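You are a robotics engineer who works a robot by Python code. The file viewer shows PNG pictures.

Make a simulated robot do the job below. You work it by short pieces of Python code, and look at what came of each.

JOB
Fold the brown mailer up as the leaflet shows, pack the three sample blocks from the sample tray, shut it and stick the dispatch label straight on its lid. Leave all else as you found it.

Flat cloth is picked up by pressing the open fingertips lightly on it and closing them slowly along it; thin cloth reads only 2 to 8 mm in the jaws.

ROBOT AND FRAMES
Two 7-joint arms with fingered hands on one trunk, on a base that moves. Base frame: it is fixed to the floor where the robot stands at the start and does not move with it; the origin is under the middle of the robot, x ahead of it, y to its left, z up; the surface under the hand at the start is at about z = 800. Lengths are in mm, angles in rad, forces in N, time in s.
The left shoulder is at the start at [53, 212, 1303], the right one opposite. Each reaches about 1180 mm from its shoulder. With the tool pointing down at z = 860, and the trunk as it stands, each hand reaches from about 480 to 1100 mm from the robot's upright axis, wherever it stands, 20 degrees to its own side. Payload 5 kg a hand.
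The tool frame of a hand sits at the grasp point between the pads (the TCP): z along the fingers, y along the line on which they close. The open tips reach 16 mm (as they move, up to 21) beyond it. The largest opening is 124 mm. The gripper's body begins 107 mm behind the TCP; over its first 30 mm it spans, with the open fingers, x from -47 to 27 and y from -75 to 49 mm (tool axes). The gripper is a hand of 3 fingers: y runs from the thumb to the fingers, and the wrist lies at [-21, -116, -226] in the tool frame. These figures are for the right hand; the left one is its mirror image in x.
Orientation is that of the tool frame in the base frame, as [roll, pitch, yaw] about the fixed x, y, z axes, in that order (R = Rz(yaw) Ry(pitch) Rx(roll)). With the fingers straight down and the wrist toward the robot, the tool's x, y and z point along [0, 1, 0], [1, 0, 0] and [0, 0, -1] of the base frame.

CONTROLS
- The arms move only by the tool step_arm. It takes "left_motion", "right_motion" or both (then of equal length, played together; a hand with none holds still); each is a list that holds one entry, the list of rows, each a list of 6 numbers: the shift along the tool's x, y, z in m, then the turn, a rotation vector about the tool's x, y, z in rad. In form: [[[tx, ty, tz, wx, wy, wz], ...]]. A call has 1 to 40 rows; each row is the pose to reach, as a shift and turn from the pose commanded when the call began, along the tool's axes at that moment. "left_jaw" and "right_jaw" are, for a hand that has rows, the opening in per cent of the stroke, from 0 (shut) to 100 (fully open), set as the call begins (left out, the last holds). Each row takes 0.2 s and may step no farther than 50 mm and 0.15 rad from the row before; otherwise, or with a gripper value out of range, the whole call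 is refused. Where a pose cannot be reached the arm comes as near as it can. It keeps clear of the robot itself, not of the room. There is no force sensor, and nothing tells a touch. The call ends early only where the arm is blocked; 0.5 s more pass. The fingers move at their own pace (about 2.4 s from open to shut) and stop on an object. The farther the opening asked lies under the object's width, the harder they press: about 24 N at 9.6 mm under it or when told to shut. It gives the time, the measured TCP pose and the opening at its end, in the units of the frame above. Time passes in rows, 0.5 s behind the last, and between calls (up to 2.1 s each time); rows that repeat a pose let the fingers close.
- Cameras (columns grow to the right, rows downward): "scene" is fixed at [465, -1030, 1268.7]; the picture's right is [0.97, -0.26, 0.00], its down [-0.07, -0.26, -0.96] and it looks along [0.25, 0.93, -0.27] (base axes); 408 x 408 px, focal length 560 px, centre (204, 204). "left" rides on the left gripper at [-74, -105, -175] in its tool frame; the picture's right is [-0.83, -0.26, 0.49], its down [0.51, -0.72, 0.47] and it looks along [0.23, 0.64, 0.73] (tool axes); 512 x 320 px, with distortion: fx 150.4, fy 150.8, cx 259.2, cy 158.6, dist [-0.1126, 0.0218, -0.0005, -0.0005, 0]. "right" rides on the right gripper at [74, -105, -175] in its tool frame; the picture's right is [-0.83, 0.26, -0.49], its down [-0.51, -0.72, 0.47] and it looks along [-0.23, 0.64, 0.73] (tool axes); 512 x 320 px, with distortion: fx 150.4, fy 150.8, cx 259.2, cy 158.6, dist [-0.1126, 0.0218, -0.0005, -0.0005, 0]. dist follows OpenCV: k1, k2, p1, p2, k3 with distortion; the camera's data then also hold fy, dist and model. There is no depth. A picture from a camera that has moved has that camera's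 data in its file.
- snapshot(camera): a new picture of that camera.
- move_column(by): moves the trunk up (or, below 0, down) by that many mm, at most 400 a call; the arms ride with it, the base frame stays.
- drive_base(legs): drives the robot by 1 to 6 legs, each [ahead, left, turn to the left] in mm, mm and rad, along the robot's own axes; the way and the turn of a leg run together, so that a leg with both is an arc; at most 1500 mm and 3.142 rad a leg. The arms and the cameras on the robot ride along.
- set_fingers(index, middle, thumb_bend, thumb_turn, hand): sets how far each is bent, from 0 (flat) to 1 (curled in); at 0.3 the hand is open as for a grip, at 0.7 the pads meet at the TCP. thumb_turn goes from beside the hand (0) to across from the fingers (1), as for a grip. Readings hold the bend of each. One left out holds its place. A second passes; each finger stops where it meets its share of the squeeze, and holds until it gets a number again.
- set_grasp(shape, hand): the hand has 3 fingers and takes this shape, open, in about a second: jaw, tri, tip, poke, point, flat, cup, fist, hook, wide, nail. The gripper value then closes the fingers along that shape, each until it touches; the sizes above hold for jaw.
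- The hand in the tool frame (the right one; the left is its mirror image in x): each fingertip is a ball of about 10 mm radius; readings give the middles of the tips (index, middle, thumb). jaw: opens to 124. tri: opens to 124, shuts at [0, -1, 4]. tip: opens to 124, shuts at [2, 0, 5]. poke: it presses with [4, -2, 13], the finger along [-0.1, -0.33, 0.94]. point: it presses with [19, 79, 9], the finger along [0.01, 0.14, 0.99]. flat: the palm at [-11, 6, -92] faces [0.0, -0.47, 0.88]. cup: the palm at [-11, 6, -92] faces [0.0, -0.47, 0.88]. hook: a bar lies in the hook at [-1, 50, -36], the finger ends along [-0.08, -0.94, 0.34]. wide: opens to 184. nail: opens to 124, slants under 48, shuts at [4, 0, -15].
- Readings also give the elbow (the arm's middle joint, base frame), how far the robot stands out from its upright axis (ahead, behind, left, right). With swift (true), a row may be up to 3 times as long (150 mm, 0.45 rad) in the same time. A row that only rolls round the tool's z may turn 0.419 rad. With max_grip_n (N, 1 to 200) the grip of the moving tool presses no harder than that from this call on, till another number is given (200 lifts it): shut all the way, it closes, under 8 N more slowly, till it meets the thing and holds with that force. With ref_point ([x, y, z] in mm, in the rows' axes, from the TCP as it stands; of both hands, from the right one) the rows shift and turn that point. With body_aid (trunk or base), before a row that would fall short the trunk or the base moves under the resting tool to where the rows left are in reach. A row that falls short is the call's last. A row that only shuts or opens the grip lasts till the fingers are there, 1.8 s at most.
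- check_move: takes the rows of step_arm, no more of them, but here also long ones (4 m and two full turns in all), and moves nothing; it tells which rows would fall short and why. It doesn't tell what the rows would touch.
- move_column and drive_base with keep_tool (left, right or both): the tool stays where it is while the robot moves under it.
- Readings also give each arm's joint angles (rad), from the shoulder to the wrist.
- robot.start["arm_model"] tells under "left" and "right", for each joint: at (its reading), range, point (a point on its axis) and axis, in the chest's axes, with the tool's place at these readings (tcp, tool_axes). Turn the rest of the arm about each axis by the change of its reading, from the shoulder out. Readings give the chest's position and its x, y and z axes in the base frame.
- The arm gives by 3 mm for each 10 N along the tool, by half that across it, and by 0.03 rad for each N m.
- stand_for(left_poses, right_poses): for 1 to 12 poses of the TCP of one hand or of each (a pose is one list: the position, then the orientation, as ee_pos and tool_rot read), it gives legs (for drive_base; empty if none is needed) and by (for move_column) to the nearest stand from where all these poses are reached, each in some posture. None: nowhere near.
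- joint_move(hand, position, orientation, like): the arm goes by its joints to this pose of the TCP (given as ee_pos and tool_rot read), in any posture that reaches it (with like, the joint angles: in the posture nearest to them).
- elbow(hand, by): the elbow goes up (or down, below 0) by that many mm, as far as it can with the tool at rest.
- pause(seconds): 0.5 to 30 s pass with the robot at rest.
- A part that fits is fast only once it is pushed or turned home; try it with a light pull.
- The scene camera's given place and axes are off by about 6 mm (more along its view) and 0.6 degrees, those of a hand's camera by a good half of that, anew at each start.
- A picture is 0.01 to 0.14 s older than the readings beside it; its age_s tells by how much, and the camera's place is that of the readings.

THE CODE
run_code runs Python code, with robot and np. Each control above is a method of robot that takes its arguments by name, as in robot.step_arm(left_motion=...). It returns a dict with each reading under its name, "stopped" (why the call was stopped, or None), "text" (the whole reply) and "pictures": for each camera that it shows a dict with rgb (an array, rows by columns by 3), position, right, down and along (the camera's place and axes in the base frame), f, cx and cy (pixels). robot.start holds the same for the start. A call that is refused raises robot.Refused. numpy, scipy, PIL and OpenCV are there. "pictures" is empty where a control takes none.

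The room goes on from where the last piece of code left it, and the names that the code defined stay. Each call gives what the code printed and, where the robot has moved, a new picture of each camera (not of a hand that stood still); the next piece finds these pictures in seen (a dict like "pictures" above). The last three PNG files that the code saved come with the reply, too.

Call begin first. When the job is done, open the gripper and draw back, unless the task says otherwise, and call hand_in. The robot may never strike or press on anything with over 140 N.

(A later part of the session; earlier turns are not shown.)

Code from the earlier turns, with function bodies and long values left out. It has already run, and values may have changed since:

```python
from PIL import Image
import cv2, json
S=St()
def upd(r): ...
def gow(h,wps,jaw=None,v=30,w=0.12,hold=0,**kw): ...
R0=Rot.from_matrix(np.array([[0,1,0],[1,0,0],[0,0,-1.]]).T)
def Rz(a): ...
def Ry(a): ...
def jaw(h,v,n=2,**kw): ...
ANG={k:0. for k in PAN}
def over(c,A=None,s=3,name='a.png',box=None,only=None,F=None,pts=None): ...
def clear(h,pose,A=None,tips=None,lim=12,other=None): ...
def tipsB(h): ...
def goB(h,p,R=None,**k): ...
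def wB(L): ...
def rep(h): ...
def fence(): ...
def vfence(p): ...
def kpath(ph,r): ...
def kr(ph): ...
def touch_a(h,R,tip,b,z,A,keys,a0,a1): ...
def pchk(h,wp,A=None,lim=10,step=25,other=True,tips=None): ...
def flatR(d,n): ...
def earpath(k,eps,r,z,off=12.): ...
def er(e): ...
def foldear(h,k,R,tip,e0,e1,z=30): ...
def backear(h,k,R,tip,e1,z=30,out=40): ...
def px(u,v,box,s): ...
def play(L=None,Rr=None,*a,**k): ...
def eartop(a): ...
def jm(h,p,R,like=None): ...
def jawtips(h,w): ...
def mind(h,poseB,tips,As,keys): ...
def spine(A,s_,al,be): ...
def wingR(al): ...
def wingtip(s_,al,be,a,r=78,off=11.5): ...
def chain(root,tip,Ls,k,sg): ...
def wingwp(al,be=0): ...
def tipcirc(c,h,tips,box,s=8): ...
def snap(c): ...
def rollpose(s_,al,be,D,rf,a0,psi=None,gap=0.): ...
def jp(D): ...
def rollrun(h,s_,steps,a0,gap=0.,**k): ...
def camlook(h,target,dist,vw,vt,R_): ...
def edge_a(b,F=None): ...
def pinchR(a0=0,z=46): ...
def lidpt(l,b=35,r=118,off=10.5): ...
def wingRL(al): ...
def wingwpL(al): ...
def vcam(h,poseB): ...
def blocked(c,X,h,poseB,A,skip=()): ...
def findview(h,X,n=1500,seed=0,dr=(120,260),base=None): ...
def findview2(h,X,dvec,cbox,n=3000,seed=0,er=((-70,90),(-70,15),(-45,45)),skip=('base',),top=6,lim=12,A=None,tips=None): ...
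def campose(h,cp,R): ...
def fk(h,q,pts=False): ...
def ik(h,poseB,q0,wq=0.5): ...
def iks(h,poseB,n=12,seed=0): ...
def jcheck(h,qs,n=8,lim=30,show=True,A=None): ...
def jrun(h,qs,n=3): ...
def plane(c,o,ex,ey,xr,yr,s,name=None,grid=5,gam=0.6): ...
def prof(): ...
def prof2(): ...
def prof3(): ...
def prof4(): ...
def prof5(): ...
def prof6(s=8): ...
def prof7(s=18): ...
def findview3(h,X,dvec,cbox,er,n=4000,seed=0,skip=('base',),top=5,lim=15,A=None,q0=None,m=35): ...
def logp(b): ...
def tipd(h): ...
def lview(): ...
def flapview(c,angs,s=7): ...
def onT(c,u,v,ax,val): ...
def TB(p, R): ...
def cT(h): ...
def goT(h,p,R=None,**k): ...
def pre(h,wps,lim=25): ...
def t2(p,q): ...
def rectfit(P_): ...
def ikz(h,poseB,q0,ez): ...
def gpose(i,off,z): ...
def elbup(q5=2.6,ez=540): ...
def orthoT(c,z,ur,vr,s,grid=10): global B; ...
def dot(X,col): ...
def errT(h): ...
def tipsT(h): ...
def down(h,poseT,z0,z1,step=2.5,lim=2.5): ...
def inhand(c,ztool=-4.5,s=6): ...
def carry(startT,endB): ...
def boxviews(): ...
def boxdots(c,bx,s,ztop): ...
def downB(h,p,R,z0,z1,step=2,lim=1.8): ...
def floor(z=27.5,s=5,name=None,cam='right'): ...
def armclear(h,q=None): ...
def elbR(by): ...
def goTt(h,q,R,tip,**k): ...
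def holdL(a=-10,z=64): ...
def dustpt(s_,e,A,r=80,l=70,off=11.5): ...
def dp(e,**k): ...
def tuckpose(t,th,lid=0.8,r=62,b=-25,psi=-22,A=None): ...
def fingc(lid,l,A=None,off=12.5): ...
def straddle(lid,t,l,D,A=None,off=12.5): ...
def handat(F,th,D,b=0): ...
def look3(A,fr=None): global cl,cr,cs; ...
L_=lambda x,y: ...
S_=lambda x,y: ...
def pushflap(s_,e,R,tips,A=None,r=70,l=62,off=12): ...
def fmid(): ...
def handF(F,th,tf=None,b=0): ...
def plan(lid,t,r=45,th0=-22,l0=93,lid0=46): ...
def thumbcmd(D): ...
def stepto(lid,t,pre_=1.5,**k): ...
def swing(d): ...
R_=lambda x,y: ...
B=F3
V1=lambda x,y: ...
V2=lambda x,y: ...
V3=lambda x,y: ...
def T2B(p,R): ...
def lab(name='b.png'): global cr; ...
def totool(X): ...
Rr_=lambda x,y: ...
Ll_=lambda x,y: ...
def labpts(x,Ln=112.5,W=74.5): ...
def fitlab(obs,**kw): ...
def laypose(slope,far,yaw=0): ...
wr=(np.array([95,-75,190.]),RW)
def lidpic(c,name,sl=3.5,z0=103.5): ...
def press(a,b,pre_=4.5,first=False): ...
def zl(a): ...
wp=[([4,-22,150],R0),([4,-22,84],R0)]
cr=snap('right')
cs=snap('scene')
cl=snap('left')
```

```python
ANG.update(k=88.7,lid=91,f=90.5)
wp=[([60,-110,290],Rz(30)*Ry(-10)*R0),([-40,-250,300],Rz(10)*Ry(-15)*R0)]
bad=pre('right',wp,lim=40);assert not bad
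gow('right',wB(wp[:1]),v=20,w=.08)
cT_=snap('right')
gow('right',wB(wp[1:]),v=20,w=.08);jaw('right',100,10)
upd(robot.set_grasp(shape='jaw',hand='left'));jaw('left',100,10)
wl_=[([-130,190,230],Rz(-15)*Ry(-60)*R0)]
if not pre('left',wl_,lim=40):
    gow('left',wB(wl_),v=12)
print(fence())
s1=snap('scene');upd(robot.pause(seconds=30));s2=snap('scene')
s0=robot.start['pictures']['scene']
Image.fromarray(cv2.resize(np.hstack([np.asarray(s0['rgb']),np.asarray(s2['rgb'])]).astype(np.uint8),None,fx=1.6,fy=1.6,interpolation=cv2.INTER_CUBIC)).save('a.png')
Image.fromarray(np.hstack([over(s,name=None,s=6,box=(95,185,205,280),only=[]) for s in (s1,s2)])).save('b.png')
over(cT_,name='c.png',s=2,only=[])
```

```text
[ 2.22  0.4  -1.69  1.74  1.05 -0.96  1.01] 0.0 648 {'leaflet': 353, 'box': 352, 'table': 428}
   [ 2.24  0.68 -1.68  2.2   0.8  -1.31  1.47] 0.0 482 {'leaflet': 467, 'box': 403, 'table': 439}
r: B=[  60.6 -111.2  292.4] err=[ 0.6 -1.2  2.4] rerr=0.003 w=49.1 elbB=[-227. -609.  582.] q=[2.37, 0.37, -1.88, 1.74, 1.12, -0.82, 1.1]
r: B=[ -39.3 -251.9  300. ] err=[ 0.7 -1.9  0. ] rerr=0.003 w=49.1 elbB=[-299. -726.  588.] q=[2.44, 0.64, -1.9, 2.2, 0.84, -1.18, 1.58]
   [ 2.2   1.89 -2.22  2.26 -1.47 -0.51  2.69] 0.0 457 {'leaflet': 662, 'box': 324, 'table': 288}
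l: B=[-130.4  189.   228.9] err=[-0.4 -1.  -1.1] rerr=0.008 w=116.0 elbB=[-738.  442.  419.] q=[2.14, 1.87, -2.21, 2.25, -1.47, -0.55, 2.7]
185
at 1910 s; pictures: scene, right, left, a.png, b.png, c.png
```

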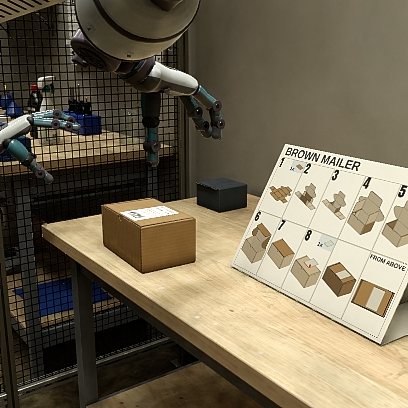

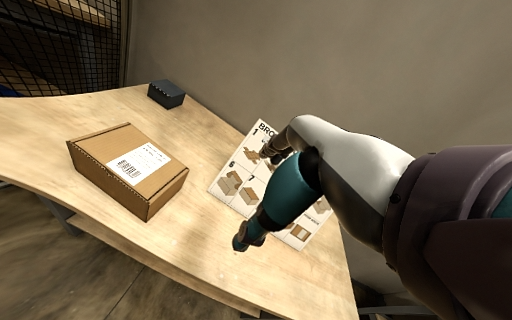

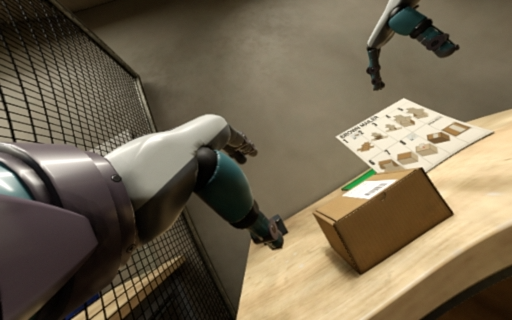

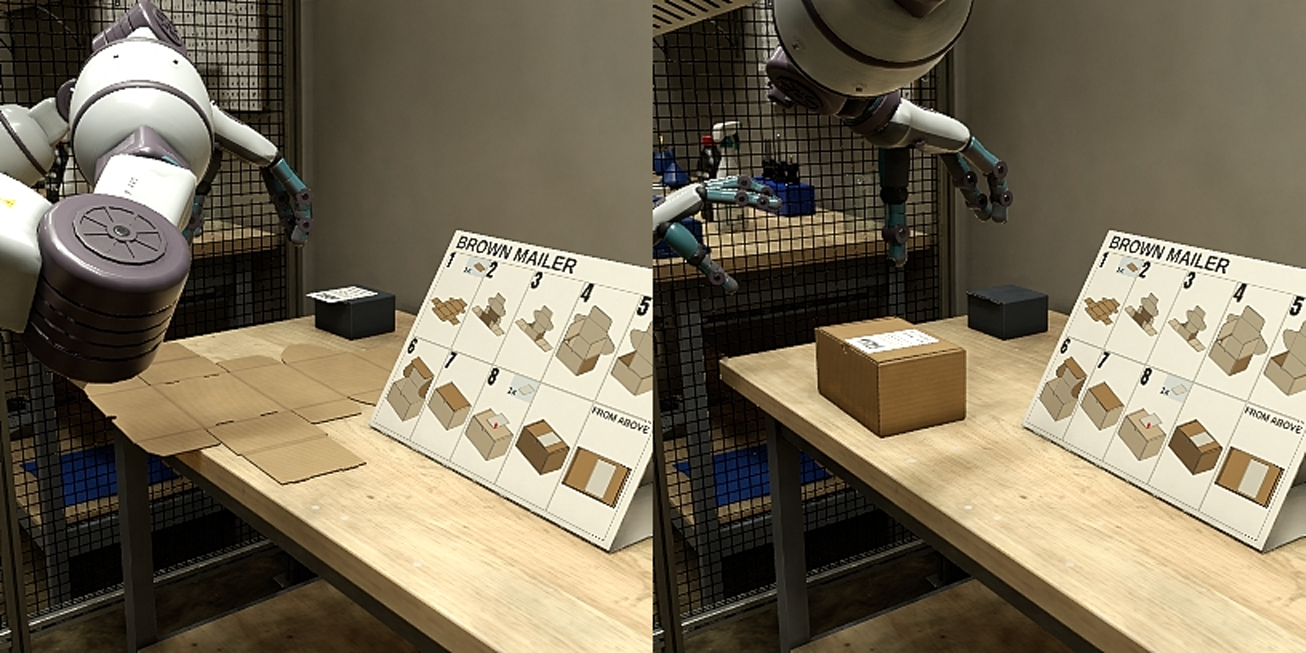

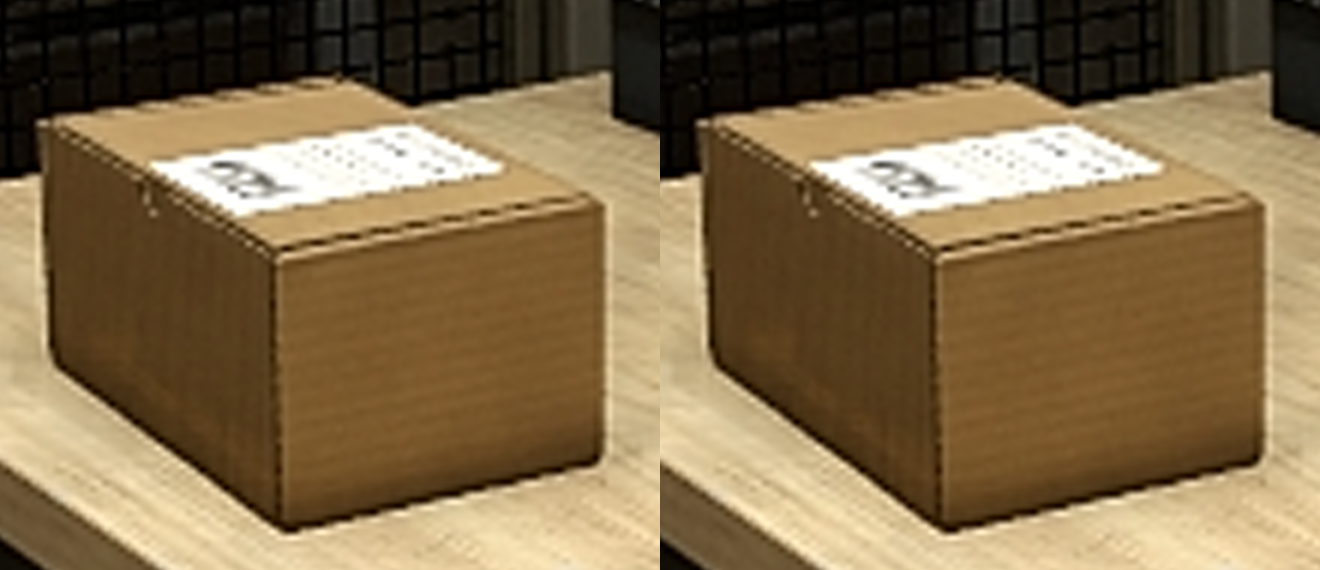

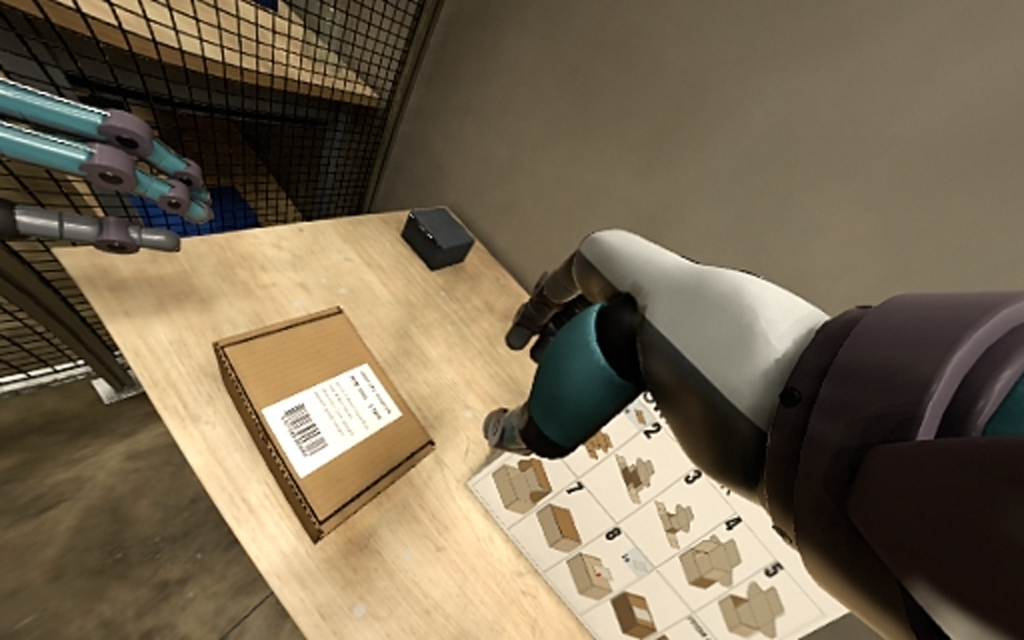

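Request:
hand_in()

```text
Handed in.
```

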